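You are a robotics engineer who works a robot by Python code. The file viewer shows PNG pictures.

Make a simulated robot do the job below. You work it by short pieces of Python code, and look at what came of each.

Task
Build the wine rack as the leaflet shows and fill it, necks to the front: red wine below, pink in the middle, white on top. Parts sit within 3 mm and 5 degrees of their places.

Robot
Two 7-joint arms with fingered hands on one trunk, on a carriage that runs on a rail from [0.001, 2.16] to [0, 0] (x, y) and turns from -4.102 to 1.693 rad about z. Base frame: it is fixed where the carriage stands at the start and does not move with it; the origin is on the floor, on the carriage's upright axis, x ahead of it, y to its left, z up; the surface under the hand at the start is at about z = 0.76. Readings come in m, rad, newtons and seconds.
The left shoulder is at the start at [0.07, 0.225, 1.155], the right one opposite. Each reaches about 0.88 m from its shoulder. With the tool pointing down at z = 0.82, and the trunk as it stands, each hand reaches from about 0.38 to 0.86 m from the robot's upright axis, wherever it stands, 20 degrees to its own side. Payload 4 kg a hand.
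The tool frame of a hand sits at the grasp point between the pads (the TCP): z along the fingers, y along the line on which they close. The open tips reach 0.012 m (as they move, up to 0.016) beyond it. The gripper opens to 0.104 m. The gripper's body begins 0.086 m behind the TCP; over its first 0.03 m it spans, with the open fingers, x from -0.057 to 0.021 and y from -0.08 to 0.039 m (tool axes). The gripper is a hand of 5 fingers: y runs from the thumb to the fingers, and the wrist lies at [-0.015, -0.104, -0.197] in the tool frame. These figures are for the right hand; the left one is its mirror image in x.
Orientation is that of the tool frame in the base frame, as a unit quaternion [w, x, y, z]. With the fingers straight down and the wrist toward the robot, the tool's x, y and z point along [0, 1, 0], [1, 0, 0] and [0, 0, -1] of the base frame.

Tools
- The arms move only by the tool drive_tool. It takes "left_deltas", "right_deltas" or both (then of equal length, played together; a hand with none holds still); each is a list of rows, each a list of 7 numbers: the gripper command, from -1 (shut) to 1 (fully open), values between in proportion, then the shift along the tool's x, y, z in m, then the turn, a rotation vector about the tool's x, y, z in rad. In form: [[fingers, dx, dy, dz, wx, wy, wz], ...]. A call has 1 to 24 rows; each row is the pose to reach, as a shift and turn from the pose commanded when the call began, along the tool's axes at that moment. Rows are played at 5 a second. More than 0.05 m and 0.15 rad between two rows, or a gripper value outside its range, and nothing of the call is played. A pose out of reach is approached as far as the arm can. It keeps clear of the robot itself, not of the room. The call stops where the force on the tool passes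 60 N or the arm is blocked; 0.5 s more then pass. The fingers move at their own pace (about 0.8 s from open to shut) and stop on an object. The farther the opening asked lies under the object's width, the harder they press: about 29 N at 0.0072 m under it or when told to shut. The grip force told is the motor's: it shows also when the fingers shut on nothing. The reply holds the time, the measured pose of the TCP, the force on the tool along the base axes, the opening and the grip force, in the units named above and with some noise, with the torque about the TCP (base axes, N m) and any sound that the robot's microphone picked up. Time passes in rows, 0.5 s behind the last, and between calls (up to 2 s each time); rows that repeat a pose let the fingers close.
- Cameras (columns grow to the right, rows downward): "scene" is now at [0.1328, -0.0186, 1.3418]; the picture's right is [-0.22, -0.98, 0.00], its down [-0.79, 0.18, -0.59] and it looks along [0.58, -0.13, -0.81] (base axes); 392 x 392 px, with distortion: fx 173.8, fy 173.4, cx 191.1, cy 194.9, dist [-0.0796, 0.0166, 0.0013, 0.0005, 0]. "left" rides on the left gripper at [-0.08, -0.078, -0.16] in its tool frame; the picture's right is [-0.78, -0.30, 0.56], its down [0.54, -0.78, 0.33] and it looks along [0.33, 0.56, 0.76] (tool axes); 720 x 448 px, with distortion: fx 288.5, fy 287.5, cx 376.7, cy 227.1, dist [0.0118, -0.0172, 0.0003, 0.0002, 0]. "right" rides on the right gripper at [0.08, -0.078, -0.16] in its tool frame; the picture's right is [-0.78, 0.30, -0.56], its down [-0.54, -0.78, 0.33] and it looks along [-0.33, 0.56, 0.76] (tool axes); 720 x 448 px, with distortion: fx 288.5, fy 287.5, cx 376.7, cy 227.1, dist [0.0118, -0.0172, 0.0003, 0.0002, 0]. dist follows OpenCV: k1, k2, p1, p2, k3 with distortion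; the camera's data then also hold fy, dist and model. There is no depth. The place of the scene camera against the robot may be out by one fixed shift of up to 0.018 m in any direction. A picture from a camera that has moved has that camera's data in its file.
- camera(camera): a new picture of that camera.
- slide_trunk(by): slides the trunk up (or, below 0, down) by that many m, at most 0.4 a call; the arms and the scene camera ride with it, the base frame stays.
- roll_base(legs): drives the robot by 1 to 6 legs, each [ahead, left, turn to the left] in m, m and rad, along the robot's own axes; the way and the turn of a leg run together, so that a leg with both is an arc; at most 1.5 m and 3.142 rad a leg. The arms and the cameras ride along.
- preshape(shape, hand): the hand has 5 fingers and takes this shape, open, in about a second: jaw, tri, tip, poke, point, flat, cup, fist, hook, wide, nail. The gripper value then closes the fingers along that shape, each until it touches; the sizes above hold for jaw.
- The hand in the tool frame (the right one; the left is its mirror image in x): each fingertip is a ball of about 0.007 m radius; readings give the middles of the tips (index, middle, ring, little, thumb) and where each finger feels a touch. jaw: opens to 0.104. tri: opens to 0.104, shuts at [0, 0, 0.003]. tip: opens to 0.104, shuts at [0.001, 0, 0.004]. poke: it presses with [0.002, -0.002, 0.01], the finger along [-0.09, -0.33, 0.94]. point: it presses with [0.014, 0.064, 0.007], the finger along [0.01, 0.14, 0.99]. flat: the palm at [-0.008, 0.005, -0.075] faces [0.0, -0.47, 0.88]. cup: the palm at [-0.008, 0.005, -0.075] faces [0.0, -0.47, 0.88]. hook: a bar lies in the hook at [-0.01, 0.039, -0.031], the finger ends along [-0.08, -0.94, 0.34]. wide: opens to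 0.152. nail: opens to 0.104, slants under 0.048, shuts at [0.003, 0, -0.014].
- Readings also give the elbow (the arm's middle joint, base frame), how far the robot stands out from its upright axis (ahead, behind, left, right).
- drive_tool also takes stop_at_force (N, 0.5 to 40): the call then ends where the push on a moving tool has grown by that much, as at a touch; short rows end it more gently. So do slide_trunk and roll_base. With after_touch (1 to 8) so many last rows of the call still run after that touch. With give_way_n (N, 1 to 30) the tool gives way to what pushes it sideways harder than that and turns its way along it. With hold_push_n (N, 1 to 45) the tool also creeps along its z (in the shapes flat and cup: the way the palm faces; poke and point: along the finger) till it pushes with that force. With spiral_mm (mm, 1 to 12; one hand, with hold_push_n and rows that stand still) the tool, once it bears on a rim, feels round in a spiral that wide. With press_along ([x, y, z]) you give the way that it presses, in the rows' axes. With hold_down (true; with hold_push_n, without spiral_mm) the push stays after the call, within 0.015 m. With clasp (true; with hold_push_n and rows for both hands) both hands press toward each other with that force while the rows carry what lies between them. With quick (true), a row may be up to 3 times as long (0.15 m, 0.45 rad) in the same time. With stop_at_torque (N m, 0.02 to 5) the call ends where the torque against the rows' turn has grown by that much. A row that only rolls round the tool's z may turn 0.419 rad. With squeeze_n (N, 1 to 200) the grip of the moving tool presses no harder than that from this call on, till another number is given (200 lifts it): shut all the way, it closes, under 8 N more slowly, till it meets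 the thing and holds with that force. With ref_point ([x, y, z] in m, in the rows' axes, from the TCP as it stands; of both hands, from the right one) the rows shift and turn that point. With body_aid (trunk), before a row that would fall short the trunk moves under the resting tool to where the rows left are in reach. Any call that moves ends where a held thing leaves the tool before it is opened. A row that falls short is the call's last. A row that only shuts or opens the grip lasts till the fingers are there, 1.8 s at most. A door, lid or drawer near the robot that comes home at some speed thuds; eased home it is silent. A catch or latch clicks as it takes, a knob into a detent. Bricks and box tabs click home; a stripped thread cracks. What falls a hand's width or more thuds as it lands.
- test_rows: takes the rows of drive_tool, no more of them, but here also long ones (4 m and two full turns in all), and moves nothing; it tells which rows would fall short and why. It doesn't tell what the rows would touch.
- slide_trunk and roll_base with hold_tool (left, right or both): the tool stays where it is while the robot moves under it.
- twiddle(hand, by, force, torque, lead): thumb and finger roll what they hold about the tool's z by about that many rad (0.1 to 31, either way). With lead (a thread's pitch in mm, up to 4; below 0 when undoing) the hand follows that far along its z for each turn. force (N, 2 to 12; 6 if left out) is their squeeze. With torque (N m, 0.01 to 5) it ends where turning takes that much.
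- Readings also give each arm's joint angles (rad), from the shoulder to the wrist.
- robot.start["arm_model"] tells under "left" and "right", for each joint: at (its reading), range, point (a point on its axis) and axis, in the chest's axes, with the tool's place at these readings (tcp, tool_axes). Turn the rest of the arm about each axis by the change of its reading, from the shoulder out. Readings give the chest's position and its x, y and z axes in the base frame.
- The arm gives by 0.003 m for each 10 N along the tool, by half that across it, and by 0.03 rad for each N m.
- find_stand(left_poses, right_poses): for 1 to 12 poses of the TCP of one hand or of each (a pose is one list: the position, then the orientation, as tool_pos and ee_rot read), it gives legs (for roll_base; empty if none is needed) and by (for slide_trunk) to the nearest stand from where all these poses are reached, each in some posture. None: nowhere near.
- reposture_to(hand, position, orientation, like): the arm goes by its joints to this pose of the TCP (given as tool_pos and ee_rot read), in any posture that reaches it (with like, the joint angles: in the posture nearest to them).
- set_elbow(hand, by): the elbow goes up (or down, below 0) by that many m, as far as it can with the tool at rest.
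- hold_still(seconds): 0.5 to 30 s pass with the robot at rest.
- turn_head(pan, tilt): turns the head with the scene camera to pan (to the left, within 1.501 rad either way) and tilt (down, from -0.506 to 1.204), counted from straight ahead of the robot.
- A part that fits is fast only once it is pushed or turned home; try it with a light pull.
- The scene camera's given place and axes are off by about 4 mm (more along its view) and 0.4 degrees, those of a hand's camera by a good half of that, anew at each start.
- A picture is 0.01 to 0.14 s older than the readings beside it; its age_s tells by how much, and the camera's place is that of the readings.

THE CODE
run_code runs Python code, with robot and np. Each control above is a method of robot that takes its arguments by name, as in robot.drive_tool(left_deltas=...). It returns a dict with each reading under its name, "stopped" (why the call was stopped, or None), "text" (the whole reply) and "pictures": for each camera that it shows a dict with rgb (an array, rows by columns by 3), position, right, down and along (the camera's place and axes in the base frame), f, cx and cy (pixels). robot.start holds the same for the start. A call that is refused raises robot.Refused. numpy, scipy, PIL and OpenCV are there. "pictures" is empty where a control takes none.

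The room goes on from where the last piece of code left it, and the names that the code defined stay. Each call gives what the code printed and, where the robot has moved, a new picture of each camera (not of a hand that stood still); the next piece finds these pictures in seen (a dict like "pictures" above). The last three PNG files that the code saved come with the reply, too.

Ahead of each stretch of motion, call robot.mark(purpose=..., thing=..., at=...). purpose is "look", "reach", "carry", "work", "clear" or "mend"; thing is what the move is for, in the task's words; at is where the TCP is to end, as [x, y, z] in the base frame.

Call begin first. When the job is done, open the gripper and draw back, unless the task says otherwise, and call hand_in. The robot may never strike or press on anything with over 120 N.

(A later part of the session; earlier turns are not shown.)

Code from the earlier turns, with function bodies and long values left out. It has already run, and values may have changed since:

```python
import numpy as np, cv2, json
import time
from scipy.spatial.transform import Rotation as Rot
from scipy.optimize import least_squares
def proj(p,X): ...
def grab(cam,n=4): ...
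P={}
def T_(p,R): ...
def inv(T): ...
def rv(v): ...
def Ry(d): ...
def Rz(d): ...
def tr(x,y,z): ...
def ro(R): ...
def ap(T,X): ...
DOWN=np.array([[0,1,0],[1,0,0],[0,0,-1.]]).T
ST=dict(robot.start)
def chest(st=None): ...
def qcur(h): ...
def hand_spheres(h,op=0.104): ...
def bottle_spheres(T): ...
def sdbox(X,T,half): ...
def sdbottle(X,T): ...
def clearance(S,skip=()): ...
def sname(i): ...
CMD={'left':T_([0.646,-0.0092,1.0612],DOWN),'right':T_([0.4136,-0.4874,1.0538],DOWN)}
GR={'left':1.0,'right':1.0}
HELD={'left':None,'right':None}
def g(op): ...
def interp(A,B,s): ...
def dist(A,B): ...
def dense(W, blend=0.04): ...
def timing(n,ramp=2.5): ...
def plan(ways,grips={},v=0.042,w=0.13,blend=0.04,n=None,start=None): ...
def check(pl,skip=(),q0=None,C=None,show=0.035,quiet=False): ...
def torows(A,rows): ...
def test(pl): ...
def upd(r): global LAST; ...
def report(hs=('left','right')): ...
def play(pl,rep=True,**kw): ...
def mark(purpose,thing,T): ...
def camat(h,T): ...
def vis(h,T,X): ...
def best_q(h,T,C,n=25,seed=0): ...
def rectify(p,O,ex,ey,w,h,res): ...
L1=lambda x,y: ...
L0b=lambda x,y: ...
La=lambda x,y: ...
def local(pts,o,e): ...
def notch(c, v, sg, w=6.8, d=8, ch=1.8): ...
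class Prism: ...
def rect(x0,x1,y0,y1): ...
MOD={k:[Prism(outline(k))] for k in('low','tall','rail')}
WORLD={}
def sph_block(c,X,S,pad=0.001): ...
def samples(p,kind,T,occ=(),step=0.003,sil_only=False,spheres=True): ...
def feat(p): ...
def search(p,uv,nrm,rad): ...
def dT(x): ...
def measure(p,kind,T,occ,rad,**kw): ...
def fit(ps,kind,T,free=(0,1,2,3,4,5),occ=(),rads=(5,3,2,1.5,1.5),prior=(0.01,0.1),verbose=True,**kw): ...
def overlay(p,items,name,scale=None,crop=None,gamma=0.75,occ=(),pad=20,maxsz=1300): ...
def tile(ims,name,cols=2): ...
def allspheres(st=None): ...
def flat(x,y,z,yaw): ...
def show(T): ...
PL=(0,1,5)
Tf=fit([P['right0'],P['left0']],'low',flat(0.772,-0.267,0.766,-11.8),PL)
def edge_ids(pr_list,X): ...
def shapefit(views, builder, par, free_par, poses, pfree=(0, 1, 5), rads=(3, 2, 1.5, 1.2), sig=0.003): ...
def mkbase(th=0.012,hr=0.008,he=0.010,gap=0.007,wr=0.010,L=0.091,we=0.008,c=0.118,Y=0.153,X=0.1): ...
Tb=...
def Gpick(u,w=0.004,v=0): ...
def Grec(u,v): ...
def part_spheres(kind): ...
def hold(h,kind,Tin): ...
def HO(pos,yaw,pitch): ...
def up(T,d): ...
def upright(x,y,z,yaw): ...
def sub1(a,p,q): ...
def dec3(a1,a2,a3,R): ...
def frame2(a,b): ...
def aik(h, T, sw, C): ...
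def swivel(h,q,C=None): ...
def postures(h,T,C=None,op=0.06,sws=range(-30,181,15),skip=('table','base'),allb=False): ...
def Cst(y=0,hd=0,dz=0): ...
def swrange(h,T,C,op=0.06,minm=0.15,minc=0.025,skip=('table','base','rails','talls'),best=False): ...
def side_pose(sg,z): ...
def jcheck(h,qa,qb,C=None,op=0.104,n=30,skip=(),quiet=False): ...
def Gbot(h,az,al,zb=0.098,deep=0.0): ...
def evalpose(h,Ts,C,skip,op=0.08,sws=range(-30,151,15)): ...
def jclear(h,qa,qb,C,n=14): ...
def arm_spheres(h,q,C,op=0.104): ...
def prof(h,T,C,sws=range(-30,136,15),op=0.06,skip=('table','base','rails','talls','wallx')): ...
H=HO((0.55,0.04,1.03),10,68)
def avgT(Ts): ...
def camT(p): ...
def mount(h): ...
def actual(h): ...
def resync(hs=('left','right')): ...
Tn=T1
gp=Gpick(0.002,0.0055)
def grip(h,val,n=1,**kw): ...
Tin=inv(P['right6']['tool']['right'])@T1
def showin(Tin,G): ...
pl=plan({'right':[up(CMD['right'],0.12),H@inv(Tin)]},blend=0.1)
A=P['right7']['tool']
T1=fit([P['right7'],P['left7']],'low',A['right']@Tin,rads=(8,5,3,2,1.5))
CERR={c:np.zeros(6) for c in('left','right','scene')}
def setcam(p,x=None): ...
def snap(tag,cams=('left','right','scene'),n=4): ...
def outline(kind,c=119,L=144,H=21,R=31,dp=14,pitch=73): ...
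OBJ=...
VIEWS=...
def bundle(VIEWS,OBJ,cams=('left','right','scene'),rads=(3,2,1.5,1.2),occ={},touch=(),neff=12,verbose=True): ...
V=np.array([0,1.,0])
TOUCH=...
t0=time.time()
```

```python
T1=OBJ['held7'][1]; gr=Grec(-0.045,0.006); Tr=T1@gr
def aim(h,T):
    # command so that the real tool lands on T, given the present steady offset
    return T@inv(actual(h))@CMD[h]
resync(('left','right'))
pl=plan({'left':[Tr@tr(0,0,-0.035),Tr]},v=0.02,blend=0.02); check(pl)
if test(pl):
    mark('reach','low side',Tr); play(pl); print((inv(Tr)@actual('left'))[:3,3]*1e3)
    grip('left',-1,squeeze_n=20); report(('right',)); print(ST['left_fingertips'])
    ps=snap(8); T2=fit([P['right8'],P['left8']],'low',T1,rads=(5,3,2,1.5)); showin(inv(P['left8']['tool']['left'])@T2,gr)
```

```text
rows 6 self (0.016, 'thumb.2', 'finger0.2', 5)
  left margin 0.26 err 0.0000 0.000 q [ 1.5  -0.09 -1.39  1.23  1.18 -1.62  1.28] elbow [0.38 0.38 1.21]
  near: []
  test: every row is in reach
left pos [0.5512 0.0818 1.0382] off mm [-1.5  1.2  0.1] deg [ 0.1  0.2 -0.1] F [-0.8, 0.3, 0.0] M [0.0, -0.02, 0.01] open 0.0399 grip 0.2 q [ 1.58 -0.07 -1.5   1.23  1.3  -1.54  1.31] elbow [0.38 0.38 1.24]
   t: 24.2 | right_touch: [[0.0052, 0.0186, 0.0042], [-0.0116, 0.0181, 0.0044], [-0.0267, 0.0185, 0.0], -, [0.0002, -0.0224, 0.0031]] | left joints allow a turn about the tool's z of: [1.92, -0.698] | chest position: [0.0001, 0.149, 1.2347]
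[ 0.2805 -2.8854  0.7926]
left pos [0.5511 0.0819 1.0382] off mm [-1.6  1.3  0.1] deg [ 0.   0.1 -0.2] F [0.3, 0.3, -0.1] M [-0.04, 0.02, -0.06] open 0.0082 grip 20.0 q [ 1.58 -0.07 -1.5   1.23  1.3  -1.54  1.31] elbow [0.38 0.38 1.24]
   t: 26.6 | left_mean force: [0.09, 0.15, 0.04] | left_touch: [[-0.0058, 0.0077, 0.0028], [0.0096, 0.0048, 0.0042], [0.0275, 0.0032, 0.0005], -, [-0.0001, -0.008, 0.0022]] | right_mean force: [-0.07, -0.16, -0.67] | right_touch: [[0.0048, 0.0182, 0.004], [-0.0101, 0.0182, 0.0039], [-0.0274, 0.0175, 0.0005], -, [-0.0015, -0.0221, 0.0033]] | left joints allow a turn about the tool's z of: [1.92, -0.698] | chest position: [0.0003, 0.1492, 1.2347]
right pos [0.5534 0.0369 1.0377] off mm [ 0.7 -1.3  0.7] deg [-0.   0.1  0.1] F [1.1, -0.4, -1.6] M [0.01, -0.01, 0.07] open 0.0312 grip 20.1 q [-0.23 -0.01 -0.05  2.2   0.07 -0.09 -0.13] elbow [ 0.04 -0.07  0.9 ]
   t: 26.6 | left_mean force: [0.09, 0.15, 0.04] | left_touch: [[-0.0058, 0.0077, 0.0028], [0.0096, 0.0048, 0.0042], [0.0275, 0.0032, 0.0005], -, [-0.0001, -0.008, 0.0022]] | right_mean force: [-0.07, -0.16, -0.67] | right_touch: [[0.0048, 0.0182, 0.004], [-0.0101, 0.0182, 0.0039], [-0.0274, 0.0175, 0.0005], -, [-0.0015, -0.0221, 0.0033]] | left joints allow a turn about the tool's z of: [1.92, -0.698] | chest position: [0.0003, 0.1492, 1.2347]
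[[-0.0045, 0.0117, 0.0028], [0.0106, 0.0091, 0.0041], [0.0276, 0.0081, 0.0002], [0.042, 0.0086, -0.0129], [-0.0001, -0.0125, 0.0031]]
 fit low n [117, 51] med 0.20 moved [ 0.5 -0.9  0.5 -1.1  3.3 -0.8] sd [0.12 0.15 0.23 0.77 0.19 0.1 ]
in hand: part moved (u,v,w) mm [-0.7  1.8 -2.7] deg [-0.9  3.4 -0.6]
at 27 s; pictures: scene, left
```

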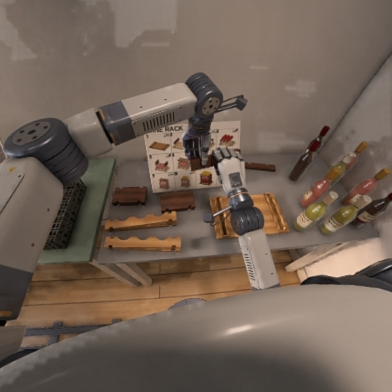

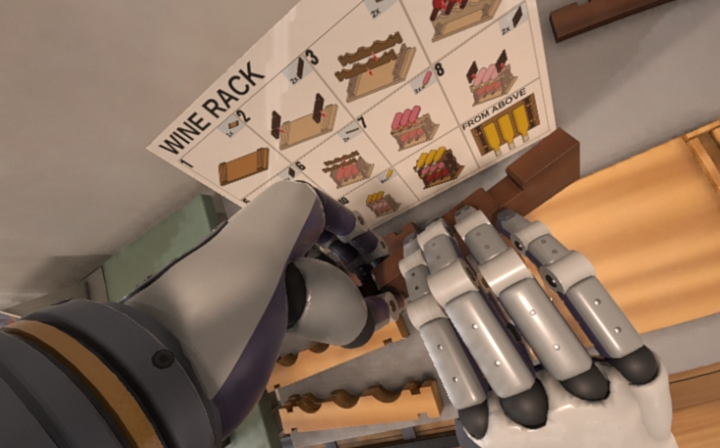

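```python
HELD['right']=None
Tb1=CMD['right']@tr(-0.01,0,-0.06)
mark('clear','low side',Tb1)
pl={'right':[(CMD['right'],g(0.062))]*2}; GR['right']=g(0.062); pl['right']+=plan({'right':Tb1},v=0.03)['right']; check(pl)
play(pl); print(ST.get('left_touch'),ST['left_opening'],ST['left_grip_force'])
ps=snap(9); T2=fit([P['right9'],P['left9']],'low',T2,rads=(8,5,3,2,1.5)); Tin=inv(P['left9']['tool']['left'])@T2; showin(Tin,gr)
fit([P['left9']],'low',T2); fit([P['right9']],'low',T2)
tile([overlay(P['right9'],[('low',T2)],None,maxsz=750),overlay(P['left9'],[('low',T2)],None,maxsz=750)],'a.png')
```

```text
rows 6 self (0.015, 'thumb.3', 'finger0.1', 1)
  right margin 0.12 err 0.0000 0.000 q [-0.4   0.01 -0.03  2.39  0.07 -0.11 -0.11] elbow [-0.01 -0.08  0.91]
  near: []
right pos [0.4965 0.0195 1.0592] off mm [-1.9 -0.4  1.9] deg [-0.   0.1 -0.1] F [0.3, -0.7, 0.4] M [0.03, 0.01, 0.0] open 0.0629 grip 0.1 q [-0.41  0.01 -0.03  2.4   0.08 -0.11 -0.12] elbow [-0.02 -0.08  0.91]
   t: 29.1 | left_touch: [[-0.0069, 0.0097, 0.0043], [0.0098, 0.0058, 0.0034], [0.0274, 0.0018, -0.0001], -, [0.0003, -0.0068, 0.0029]] | right joints allow a turn about the tool's z of: [0.175, -4.712] | chest position: [0.0004, 0.1492, 1.2347]
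[[-0.0069, 0.0097, 0.0043], [0.0098, 0.0058, 0.0034], [0.0274, 0.0018, -0.0001], None, [0.0003, -0.0068, 0.0029]] 0.0072 20.5
 fit low n [147, 54] med 0.32 moved [-0.3 -3.3 -4.2  0.7  0.8 -5. ] sd [0.29 0.22 0.37 1.12 0.31 0.24]
in hand: part moved (u,v,w) mm [-0.4 -3.1 -5.7] deg [-0.3  4.  -5.7]
 fit low n [58] med 0.24 moved [0.8 0.8 0.  1.5 0.1 0. ] sd [0.33 0.79 0.4  0.79 0.44 0.82]
 fit low n [77] med 0.16 moved [ 0.2 -3.1  5.4 17.1  8.9  2.8] sd [0.18 0.52 1.15 2.08 0.57 0.26]
at 29 s; pictures: scene, right, a.png
```

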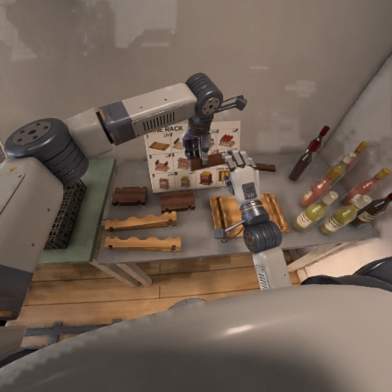

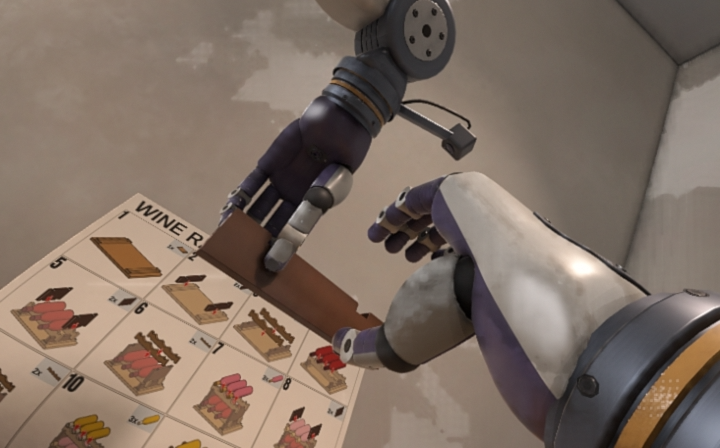

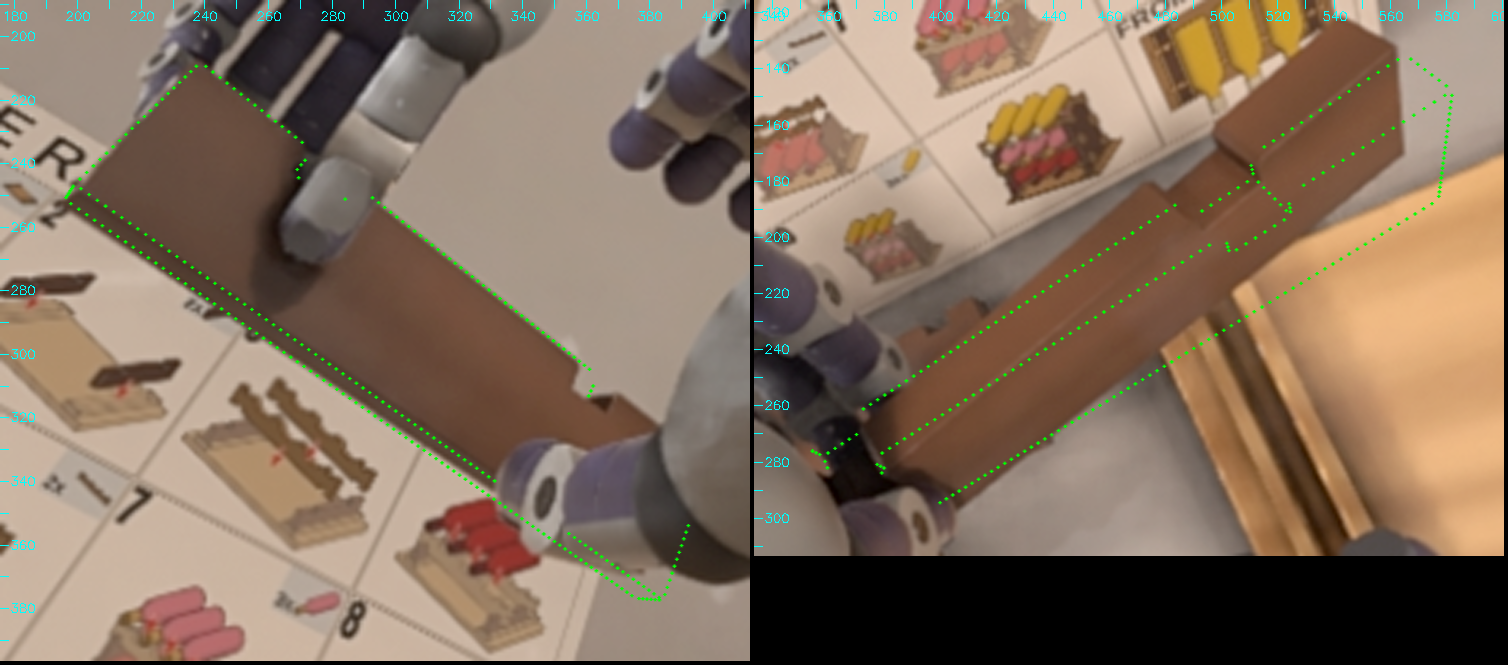

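```python
def score(ps,kind,T,occ=()):
    s=0;n=0
    for p in ps:
        X,D,W=samples(p,kind,T,occ,step=0.003)
        if not len(X): continue
        uv=proj(p,ap(T,X)); t=proj(p,ap(T,X+D*1e-3))-uv; t/=np.linalg.norm(t,axis=1)[:,None]; off,gm=search(p,uv,np.c_[-t[:,1],t[:,0]],1.5)
        s+=(W*np.clip(gm/5,0,1)*np.exp(-(off/0.7)**2)).sum(); n+=W.sum()
    return s/max(n,1e-6)
def multifit(ps,kind,starts,occ=(),**kw):
    out=[]
    for T in starts:
        try: T=fit(ps,kind,T,occ=occ,rads=(10,6,4,2.5,1.5),verbose=False,**kw); out.append((score(ps,kind,T,occ),T))
        except Exception as e: pass
    out.sort(key=lambda o:-o[0]); print('scores',[round(o[0],2) for o in out[:6]]); return fit(ps,kind,out[0][1],occ=occ,rads=(2,1.5,1.2),**kw)
def starts(Ttool,G,ru=(0,),rv_=(0,),rw=(0,)):
    Pv=T_(G[:3,3],np.eye(3)); return [Ttool@inv(G)@Pv@ro(rv(np.radians([a,b,c])))@inv(Pv) for a in ru for b in rv_ for c in rw]
A=P['left9']['tool']
T2=multifit([P['right9'],P['left9']],'low',starts(A['left'],gr,(-8,0,8),(9,13),(-5,0))); Tin=inv(A['left'])@T2; showin(Tin,gr)
fit([P['left9']],'low',T2); fit([P['right9']],'low',T2)
print(ap(inv(Tin),np.array([t for t in ST['left_touch'] if t is not None]))*1e3)
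tile([overlay(P['right9'],[('low',T2)],None,maxsz=750),overlay(P['left9'],[('low',T2)],None,maxsz=750)],'a.png')
```

```text
scores [np.float64(0.64), np.float64(0.64), np.float64(0.64), np.float64(0.64), np.float64(0.64), np.float64(0.64)]
 fit low n [165, 144] med 0.15 moved [-0.  0. -0.  0. -0.  0.] sd [0.13 0.06 0.06 0.19 0.07 0.08]
in hand: part moved (u,v,w) mm [-1.  -2.1 -7.3] deg [-2.4 10.5 -2.3]
 fit low n [143] med 0.12 moved [-0.2  1.3  0.8  0.4  0.4 -0.6] sd [0.29 0.63 0.37 0.3  0.17 0.31]
 fit low n [166] med 0.06 moved [ 0.  -0.2  0.6 -2.1  1.   0.5] sd [0.19 0.28 0.66 0.81 0.48 0.21]
[[-36.1732   2.5361  -8.9951]
 [-53.327    2.647   -8.1912]
 [-71.498    5.3159  -7.3552]
 [-46.3048   2.9208   5.9465]]
at 29 s; pictures: a.png
```

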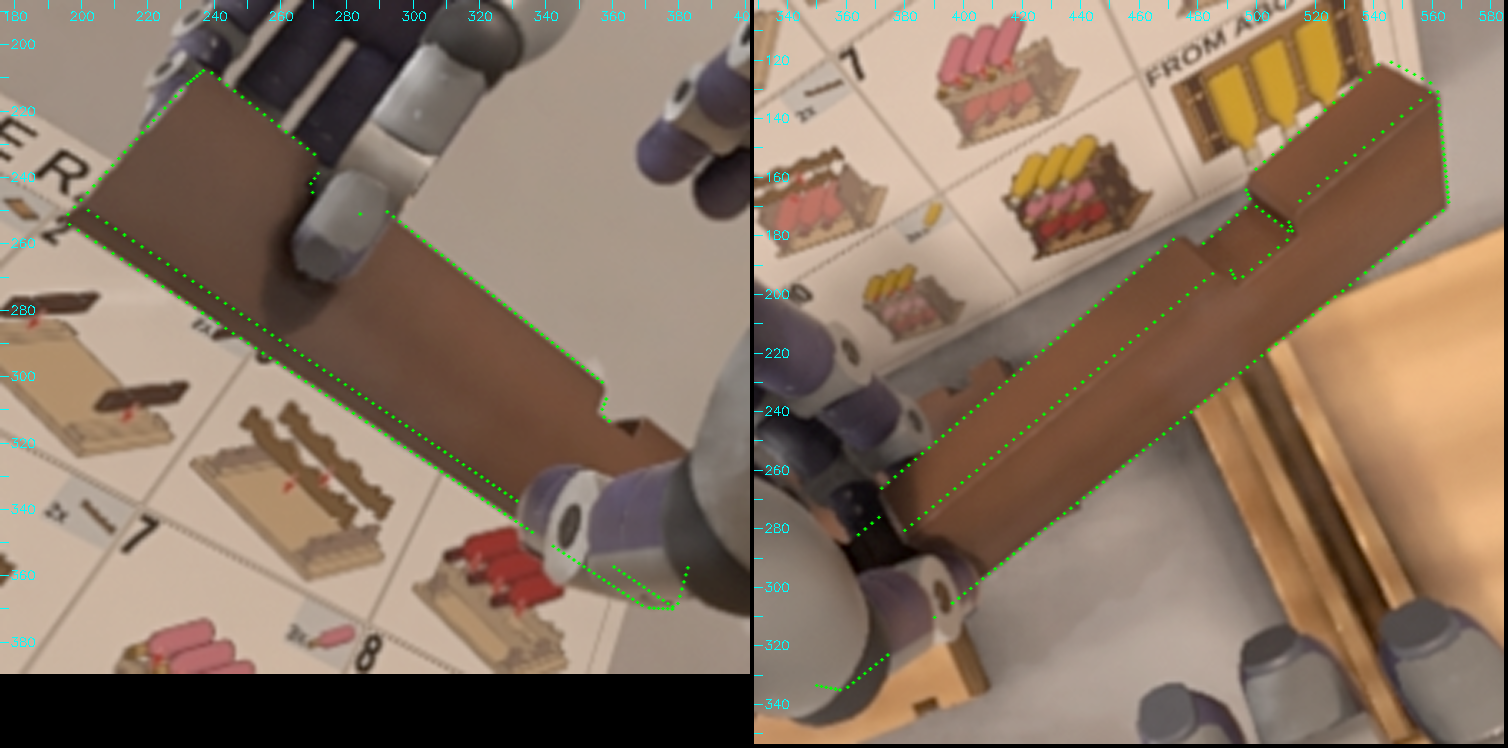

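```python
OBJ['held9']=['low',T2,range(6)]; VIEWS+=[('left9','held9'),('right9','held9')]
Tb=OBJ['base'][1]; Tf=OBJ['lowF'][1]; WORLD['base']=('base',Tb)
def seat(kind,sg,level=0,Tb=None):
    Tb=WORLD['base'][1] if Tb is None else Tb
    if kind=='low': return Tb@upright(0,sg*0.119,0.012+0.02,-90)
    if kind=='rail': return Tb@upright(sg*0.05,0,0.012+0.04-0.016+0.021+0.1*level,0)
    if kind=='tall': return Tb@upright(0,sg*0.119,0.012+0.04+0.01+0.045+0.1*level,90)
hold('left','low',Tin)
Cc=tr(0,0,-0.08)@chest(); st={h:up(CMD[h],-0.08) for h in CMD}
gp=Gpick(0.011,0.0055); Tg=Tf@gp; Tp=seat('low',1)@inv(Tin)
pl=plan({'left':[up(Tp,0.1),up(Tp,0.03)],'right':[T_([0.58,-0.15,0.97],Rz(0)@Ry(-40)@DOWN),up(Tg,0.14),up(Tg,0.04)]},start=st,blend=0.08); q=check(pl,C=Cc,show=0.05)
print(swivel('right',q['right']))
```

```text
rows 18 self (0.045, 'thumb.3', 'finger0.0', 0)
  left margin 0.19 err 0.0000 0.000 q [ 1.19 -0.21 -1.34  0.84  1.68 -1.15 -1.01] elbow [0.36 0.33 1.04]
  right margin 0.08 err 0.0000 0.000 q [ 0.86  0.52 -0.    0.81  0.34 -1.08 -0.01] elbow [ 0.36 -0.2   0.98]
  near: [('l', 'base', 0.018, 'held', 17), ('r', 'wallx', 0.038, 'finger0.2', 15), ('r', 'table', 0.04, 'finger0.0', 17), ('l', 'table', 0.04, 'held', 17), ('r', 'w1', 0.047, 'fore', 12)]
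19.560400910807115
at 29 s; pictures: none, as the robot has not moved
```

```python
mark('carry','low side',Tp)
r=robot.slide_trunk(by=-0.08); upd(r); print(r['stopped'],ST['chest position'])
for h in CMD: CMD[h]=up(CMD[h],-0.08)
pl=plan({'left':[up(Tp,0.1),up(Tp,0.028)],'right':[T_([0.60,-0.15,0.96],Rz(0)@Ry(-40)@DOWN),up(Tg,0.14),up(Tg,0.04)]},blend=0.08); q=check(pl,show=0.04)
if test(pl):
    play(pl); print(ST.get('left_touch'))
```

```text
None [-0.0008, 0.1486, 1.1552]
rows 18 self (0.044, 'thumb.3', 'finger0.0', 0)
  left margin 0.18 err 0.0000 0.000 q [ 1.19 -0.22 -1.34  0.82  1.69 -1.15 -1.02] elbow [0.35 0.33 1.04]
  right margin 0.11 err 0.0000 0.000 q [ 0.87  0.51  0.02  0.8   0.33 -1.08 -0.02] elbow [ 0.36 -0.2   0.98]
  near: [('l', 'base', 0.016, 'held', 17), ('l', 'table', 0.038, 'held', 17), ('r', 'wallx', 0.038, 'finger0.2', 15)]
  test: every row is in reach
left pos [ 0.5271 -0.0087  0.8254] off mm [-3.9 -0.6 -0.7] deg [-0.1  0.1 -0. ] F [-0.4, -0.5, -0.5] M [0.01, -0.04, -0.02] open 0.0073 grip 20.4 q [ 1.26 -0.19 -1.5   0.86  1.86 -1.07 -1.02] elbow [0.36 0.34 1.06]
right pos [ 0.7683 -0.2817  0.8139] off mm [-4.9 -0.4  2.4] deg [-0.1 -0.1  0. ] F [-0.3, -0.1, 0.0] M [-0.01, -0.01, 0.0] open 0.0623 grip 0.0 q [ 0.84  0.54 -0.02  0.85  0.36 -1.1   0.01] elbow [ 0.35 -0.2   0.97]
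   t: 34.8 | left_touch: [[-0.0075, 0.0059, 0.0032], [0.0103, 0.0041, 0.0027], [0.027, 0.0017, -0.0003], -, [0.001, -0.0096, 0.0027]] | left joints allow a turn about the tool's z of: [0.175, -2.094] | right joints allow a turn about the tool's z of: [1.047, -0.524] | chest position: [-0.0004, 0.1485, 1.1547]
[[-0.0075, 0.0059, 0.0032], [0.0103, 0.0041, 0.0027], [0.027, 0.0017, -0.0003], None, [0.001, -0.0096, 0.0027]]
at 35 s; pictures: scene, right, left
```

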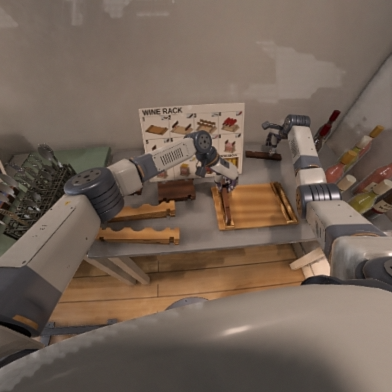

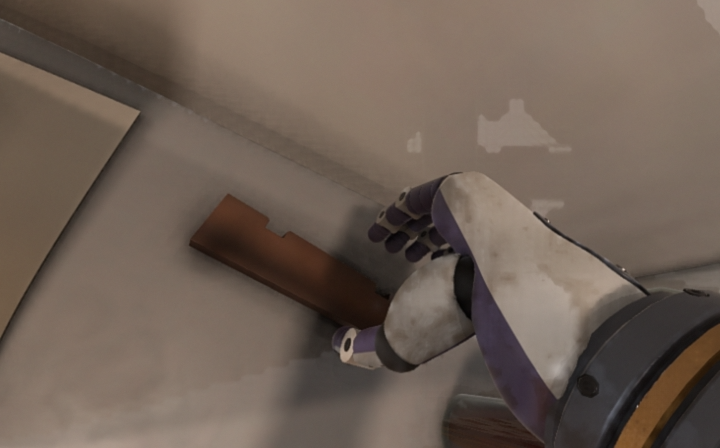

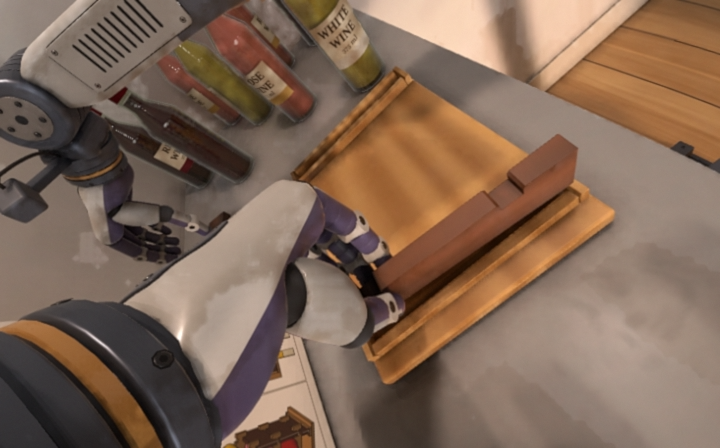

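```python
ps=snap(10); p=P['left10']; A=p['tool']
T2=multifit([p],'low',starts(A['left'],gr,(-4,2),(6,10),(-4,0))); Tin2=inv(A['left'])@T2; showin(Tin2,gr)
B=fit([p],'base',Tb,PL,occ=[('low',T2)],rads=(5,3,2,1.5)); print(show(B),show(Tb))
def err(T,S):
    D=T@inv(S); print('part - seat: mm',((T[:3,3]-S[:3,3])*1e3).round(1),'deg',np.degrees(Rot.from_matrix(D[:3,:3]).as_rotvec()).round(2))
err(T2,seat('low',1,Tb=B))
print(ap(inv(Tin2),np.array([t for t in ST['left_touch'] if t is not None]))*1e3)
overlay(p,[('low',T2),('base',B)],'a.png',maxsz=1500)
```

```text
scores [np.float64(0.58), np.float64(0.57), np.float64(0.57), np.float64(0.57), np.float64(0.57), np.float64(0.57)]
 fit low n [147] med 0.26 moved [ 0.   0.2  0.1  0.1 -0.  -0.1] sd [0.36 0.78 0.32 0.34 0.21 0.5 ]
in hand: part moved (u,v,w) mm [-3.3  6.1  1.8] deg [ 3.7  7.5 -5.1]
 fit base n [698] med 0.32 moved [-1.2  1.6  0.1] sd [0.12 0.08 0.06]
[ 0.4846 -0.1248  0.76  ] yaw 90.00 [ 0.4858 -0.1265  0.76  ] yaw 89.87
part - seat: mm [ 1.2  7.6 34.6] deg [-6.6  -2.13 -2.89]
[[-32.5051  -6.8965 -11.7588]
 [-50.3631  -7.9616 -12.2941]
 [-67.4284  -6.4043 -12.2685]
 [-43.0153  -6.3012   2.4515]]
at 35 s; pictures: a.png
```

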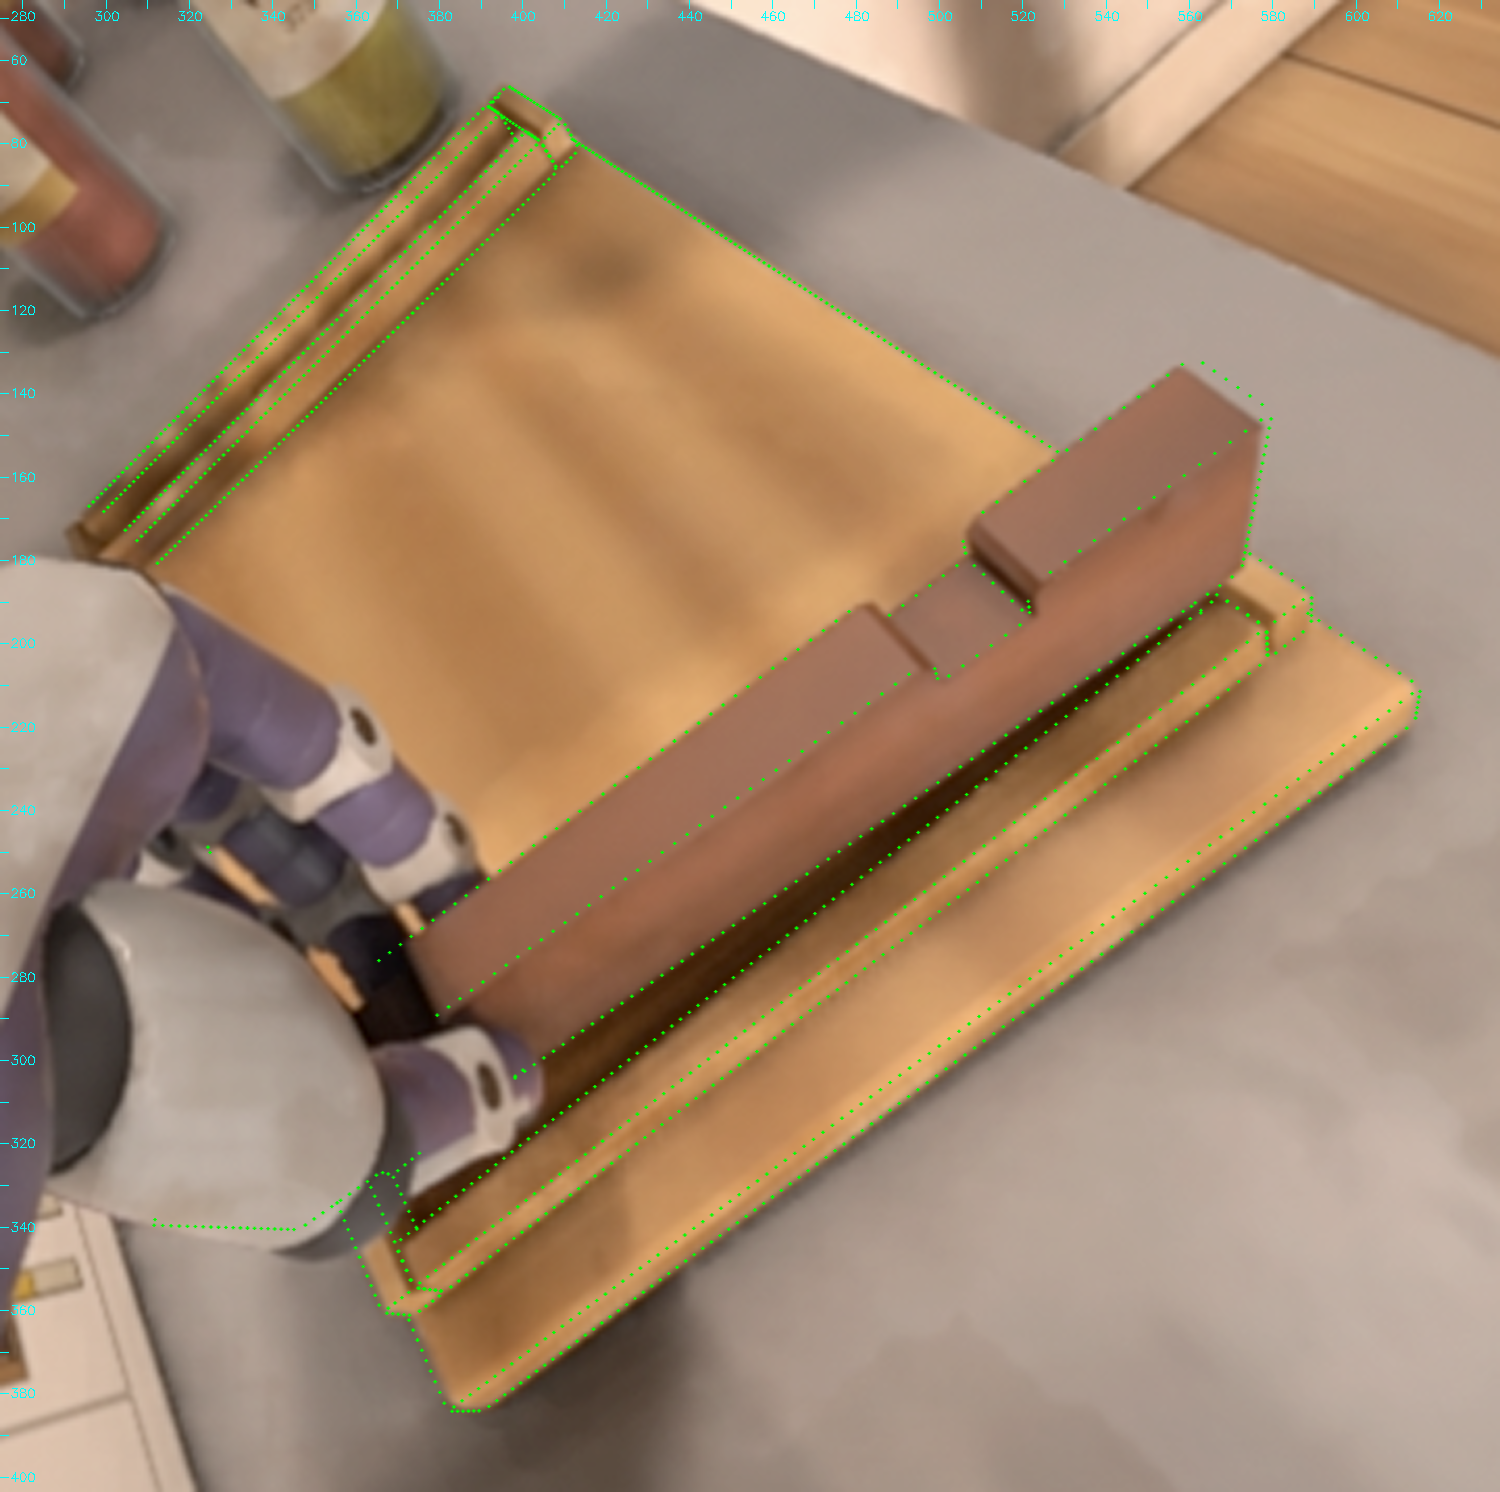

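```python
def fit(ps,kind,T,free=(0,1,2,3,4,5),occ=(),rads=(5,3,2,1.5,1.5),prior=(0.01,0.1),verbose=True,extra=None,neff=25,**kw):
    T0=T.copy(); free=list(free); x=np.zeros(len(free)); pw=np.array([1/prior[0]]*3+[1/prior[1]]*3)[free] if len(prior)==2 else 1/np.array(prior)[free]
    def mk(x):
        y=np.zeros(6); y[free]=x; return T0@dT(y)
    for rad in rads:
        ms=[(p,measure(p,kind,mk(x),occ,rad,**kw)) for p in ps]; ms=[m for m in ms if m[1] is not None and len(m[1][0])]
        w0=np.concatenate([m[3]*min(1,neff/len(m[3]))*(0.5 if p['cam']=='scene' else 1) for p,m in ms]); N=len(w0)
        def f(x):
            T=mk(x); return np.concatenate([np.nan_to_num(((proj(p,ap(T,m[0]))-m[1])*m[2]).sum(1)) for p,m in ms]+[x*pw]+([extra(T)] if extra else []))
        for it in range(4):
            e=f(x); J=np.array([(f(x+d)-e)/1e-5 for d in np.eye(len(x))*1e-5]).T; sg=max(0.3,rad/5); w=np.r_[w0/(1+(e[:N]/(sg*(2 if it==0 else 1.2)))**2)/sg**2,np.ones(len(e)-N)]
            Hs=J.T@(J*w[:,None]); x=x-np.linalg.solve(Hs,J.T@(w*e))
    if verbose:
        sc=np.array([1e3]*3+[57.3]*3)[free]; print(' fit',kind,'n',[len(m[0]) for p,m in ms],'med %.2f'%np.median(np.abs(f(x)[:N])),'moved',(x*sc).round(1),'sd',(np.sqrt(np.diag(np.linalg.inv(Hs)))*sc).round(2))
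    return mk(x)
def contact(h,Ttool,axis=2,half=0.006,pivot=None,sp=0.0015,st=None,use=(0,1,2,4)):
    st=st or ST; tips=np.array(st[h+'_fingertips']); tc=st.get(h+'_touch') or [None]*5; ids=[i for i in use if tc[i] is not None]
    Xt=ap(Ttool,tips[ids]); Xc=ap(Ttool,np.array([tc[i] for i in ids])); sg=np.array([1 if i==4 else -1 for i in ids])*(1 if axis==2 else -1)
    def e(T):
        Ti=inv(T); out=[]
        for X,d0 in((Xt,0.0055),(Xc,0.001)):
            d=ap(Ti,X)[:,axis]*sg-half-d0; m=(d[sg>0].mean()+d[sg<0].mean())/2 if (sg>0).any() and (sg<0).any() else 0
            out+=list((d-m)/0.0009)
        if pivot is not None: out+=list((ap(Ti,Ttool[:3,3]+0.003*Ttool[:3,2])-pivot)[:2]/sp)
        return np.array(out)
    return e
piv=ap(inv(Tin),[0,0,0.003]); print(piv, ST['left_fingertips'])
ex=contact('left',A['left'],pivot=piv)
T2=multifit([p,P['scene10']],'low',starts(A['left'],gr,(-4,2),(6,10),(-6,-2)),extra=ex,occ=[('base',B)]); Tin2=inv(A['left'])@T2; showin(Tin2,gr); print(ex(T2).round(1))
T3=fit([p],'low',T2,rads=(1.5,1.2)); err(T2,seat('low',1,Tb=B)); err(T3,seat('low',1,Tb=B))
tile([overlay(p,[('low',T2)],None,maxsz=1000),overlay(P['scene10'],[('low',T2),('base',B)],None,maxsz=500,pad=5)],'a.png')
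```

```text
[-0.0448  0.0031 -0.0007] [[-0.0063, 0.0106, 0.0032], [0.0108, 0.0101, 0.0028], [0.027, 0.0069, -0.0003], [0.042, 0.0086, -0.0129], [0.001, -0.0142, 0.0031]]
scores [np.float64(0.54), np.float64(0.54), np.float64(0.54), np.float64(0.54), np.float64(0.54), np.float64(0.54)]
 fit low n [119, 177] med 0.37 moved [ 0.  0.  0.  0. -0.  0.] sd [0.24 0.49 0.23 0.23 0.14 0.3 ]
in hand: part moved (u,v,w) mm [-1.4 -4.1 -3.6] deg [ 0.8  7.1 -3.7]
[-0.6  1.1 -0.1 -0.1 -0.5 -0.  -0.4  0.3  0.5  0.8]
 fit low n [116] med 0.14 moved [-0.8  2.2  1.1  0.7  0.   0. ] sd [0.39 1.17 0.57 0.35 0.19 0.4 ]
part - seat: mm [-2.1  2.2 24.8] deg [-3.6  -1.01 -3.46]
part - seat: mm [-1.3  3.4 26.9] deg [-4.29 -0.97 -3.47]
at 35 s; pictures: a.png
```

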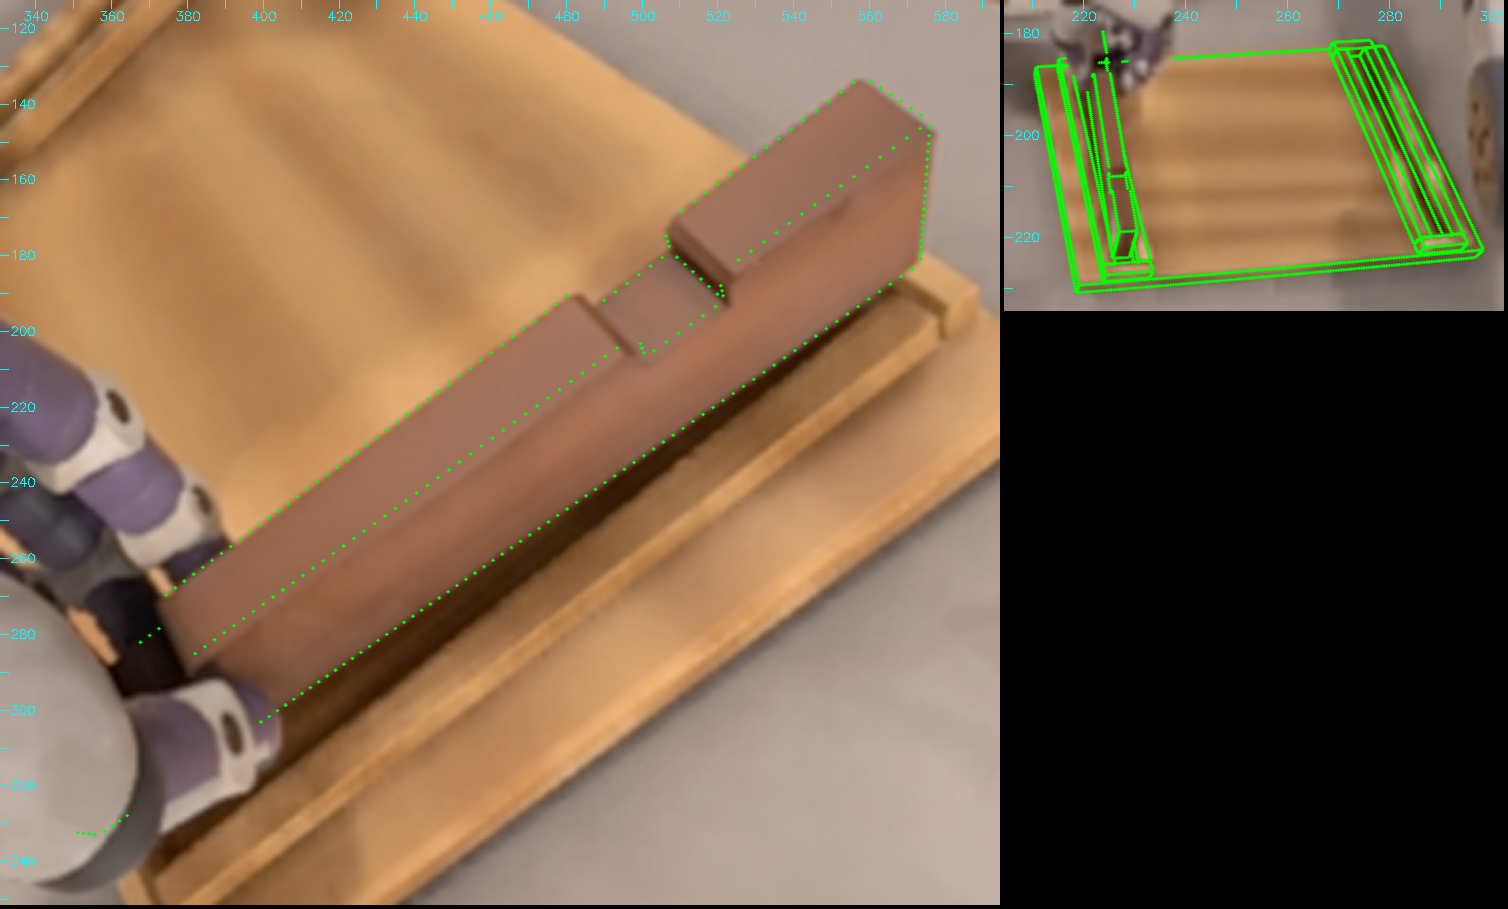

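```python
def movepart(h,Tnow,Tgoal,**kw):
    # command the tool by the same rigid motion that takes the part from Tnow to Tgoal
    A=actual(h); Tt=Tgoal@inv(Tnow)@A; CMD[h]=A; return Tt
WORLD['base']=('base',B); S=seat('low',1); Tin=Tin2
Tt=movepart('left',T2,up(S,0.0135)); pl=plan({'left':Tt},v=0.01,w=0.04); check(pl); play(pl)
ps=snap(11,('left','scene')); p=ps[0]; A=p['tool']; print((A['left'][:3,3]-Tt[:3,3])*1e3)
ex=contact('left',A['left'],pivot=piv)
B=fit([p],'base',B,PL,occ=[('low',A['left']@Tin)],rads=(3,2,1.5)); print(show(B))
T2=fit(ps,'low',A['left']@Tin,extra=ex,occ=[('base',B)]); showin(inv(A['left'])@T2,gr); err(T2,seat('low',1,Tb=B))
overlay(p,[('low',T2),('base',B)],'a.png',crop=(340,110,630,400))
```

```text
rows 5 self (0.164, 'finger0.4', 'fore', 0)
  left margin 0.17 err 0.0000 0.000 q [ 1.24 -0.23 -1.49  0.81  1.78 -1.09 -0.93] elbow [0.36 0.33 1.05]
  near: [('l', 'base', 0.002, 'held', 4), ('l', 'table', 0.024, 'held', 4)]
left pos [ 0.5304 -0.0074  0.8134] off mm [1.5 0.4 0.6] deg [ 0.  -0.2 -0.2] F [0.1, 0.4, -0.9] M [0.0, -0.03, -0.04] open 0.008 grip 20.2 q [ 1.26 -0.23 -1.53  0.8   1.83 -1.07 -0.95] elbow [0.36 0.33 1.06]
   t: 36.3 | left_touch: [[-0.0075, 0.006, 0.0023], [0.0107, 0.0039, 0.0027], [0.0261, 0.0026, 0.0005], -, [0.0005, -0.0085, 0.0033]] | left joints allow a turn about the tool's z of: [0.175, -1.745] | chest position: [0.0002, 0.1488, 1.1552]
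[0.7503 0.0938 0.0971]
 fit base n [769] med 0.44 moved [-0.4  0.9 -0. ] sd [0.14 0.1  0.07]
[ 0.4842 -0.1239  0.76  ] yaw 89.96
 fit low n [116, 184] med 0.41 moved [ 0.1 -0.7 -0.5 -0.4  0.1  0.2] sd [0.23 0.49 0.23 0.23 0.15 0.31]
in hand: part moved (u,v,w) mm [-1.4 -4.8 -4.1] deg [ 0.4  7.2 -3.5]
part - seat: mm [ 1.  -1.2 12.8] deg [ 0.36  0.1  -0.05]
at 36 s; pictures: scene, left, a.png
```

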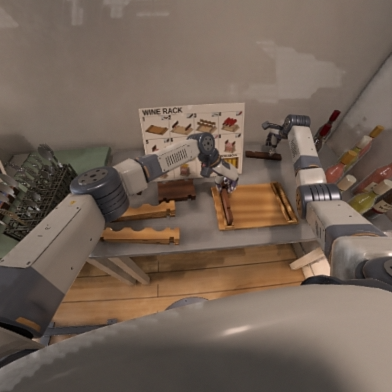

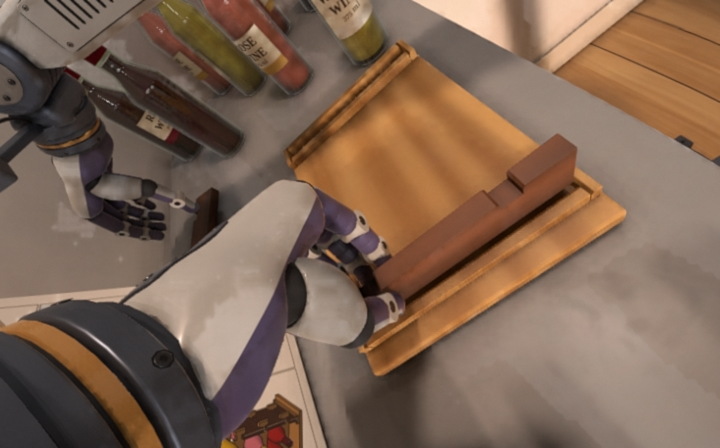

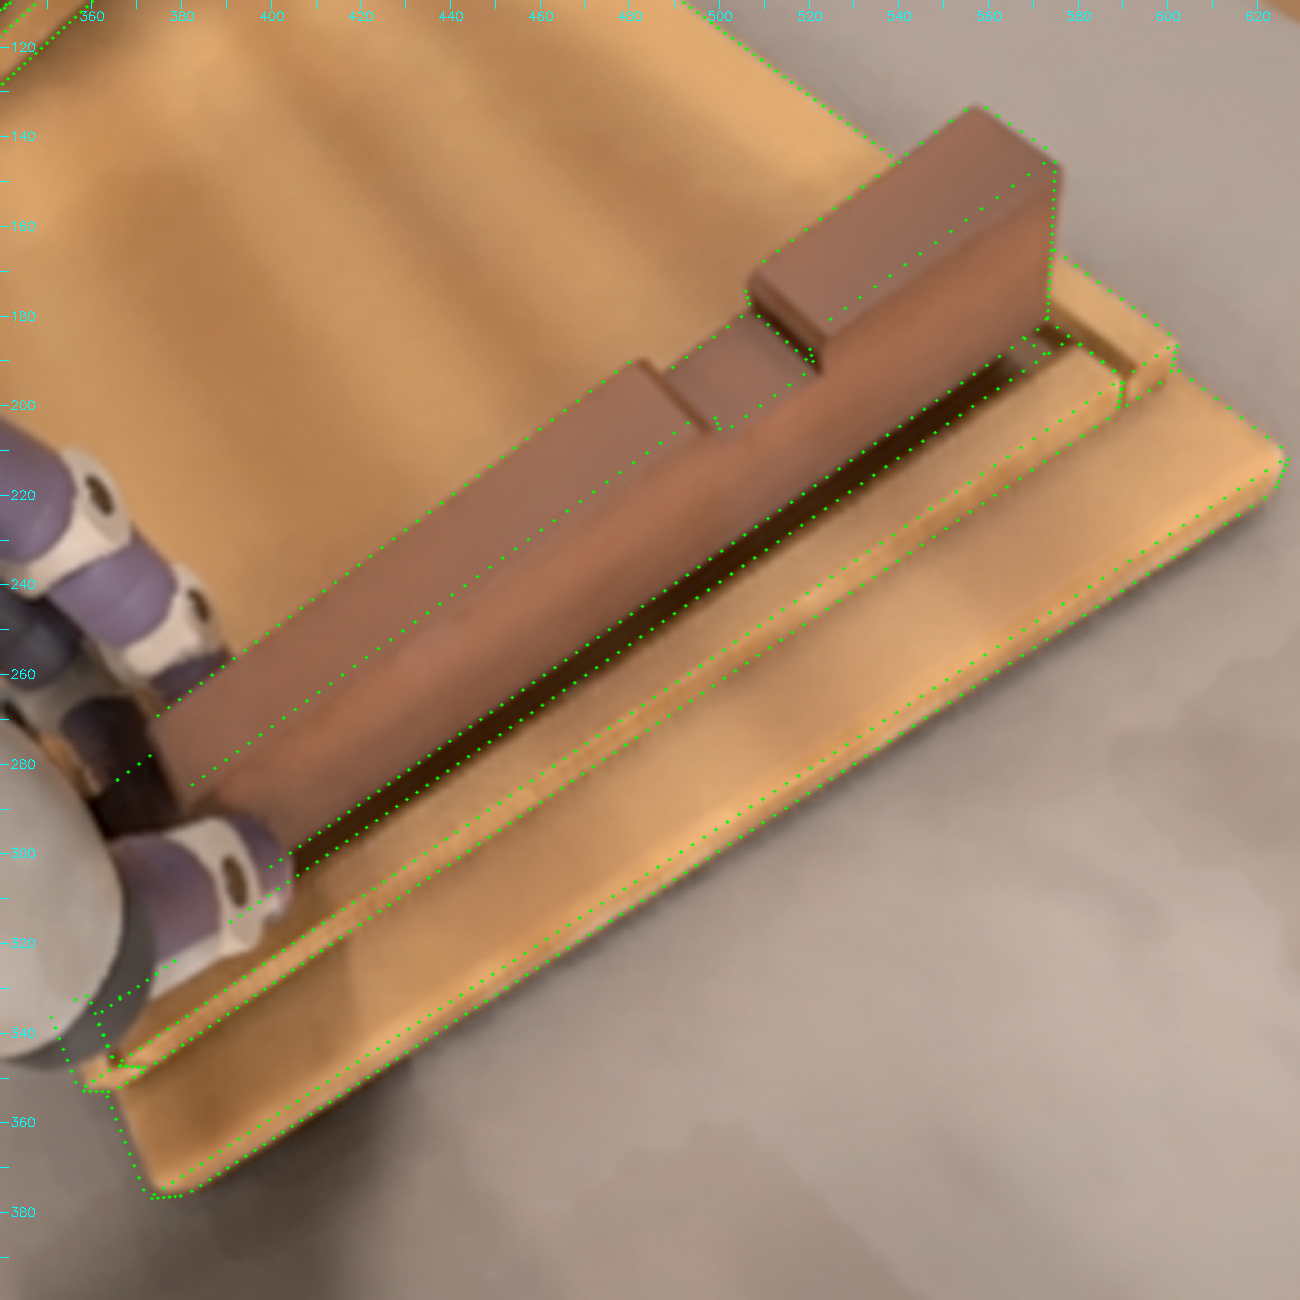

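```python
def insert(h,Tnow,S,over=0.002,force=5,first=0.002,step=0.004):
    A=actual(h); dz=Tnow[2,3]-S[2,3]; CMD[h]=A; zs=np.linspace(dz-first,-over,max(2,int(np.ceil((dz-first+over)/step))+1))
    pl={h:[(up(S,z)@inv(Tnow)@A,GR[h]) for z in zs]}
    r=robot.drive_tool(**{h+'_deltas':torows(CMD[h],pl[h])},stop_at_force=force); upd(r); A2=actual(h); CMD[h]=A2 if r['stopped'] else pl[h][-1][0]
    print('stopped:',r['stopped'],'| went down mm',round((A[2,3]-A2[2,3])*1e3,1),'of',round(dz*1e3,1)); report((h,)); return A2@inv(A)@Tnow
WORLD['base']=('base',B); S=seat('low',1)
T3=insert('left',T2,up(S,0)@tr(0,0,0))
ps=snap(12,('left','scene')); p=ps[0]; A=p['tool']
B=fit([p],'base',B,PL,occ=[('low',T3)],rads=(3,2,1.5)); print(show(B))
T3=fit(ps,'low',T3,extra=contact('left',A['left'],pivot=piv),occ=[('base',B)]); showin(inv(A['left'])@T3,gr); err(T3,seat('low',1,Tb=B))
overlay(p,[('low',T3),('base',B)],'a.png',crop=(340,110,650,400))
```

```text
stopped: stopped in row 5 (left hand): the force on the tool changed by as much as was asked; the commanded pose now lies on the row's line, as far along as the tool got | went down mm 6.1 of 12.8
left pos [ 0.5283 -0.0064  0.8062] off mm [-1.   0.1 -0.6] deg [ 0.1 -0.1 -0. ] F [-1.4, 0.4, 0.2] M [0.03, 0.01, 0.0] open 0.0075 grip 20.1 q [ 1.25 -0.23 -1.53  0.8   1.82 -1.07 -0.96] elbow [0.36 0.33 1.05]
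   t: 37.8 | left_touch: [[-0.0068, 0.0051, 0.0021], [0.0114, 0.0041, 0.0035], [0.027, 0.0022, -0.0003], -, [0.0009, -0.0089, 0.0031]] | left joints allow a turn about the tool's z of: [0.175, -1.745] | chest position: [-0.0001, 0.1488, 1.1552] | stopped in row 5 (left hand): the force on the tool changed by as much as was asked; the commanded pose now lies on the row's line, as far along as the tool got
 fit base n [684] med 0.51 moved [ 0.  -0.9  0. ] sd [0.13 0.1  0.07]
[ 0.4842 -0.1248  0.76  ] yaw 89.99
 fit low n [72, 168] med 0.44 moved [-0.1  1.5  0.2  0.2  0.   0.6] sd [0.22 0.5  0.23 0.52 0.16 0.29]
in hand: part moved (u,v,w) mm [-1.4 -3.4 -3.8] deg [ 0.6  7.2 -2.9]
part - seat: mm [0.8 1.1 8.2] deg [ 0.13  0.7  -0.  ]
at 38 s; pictures: scene, left, a.png
```

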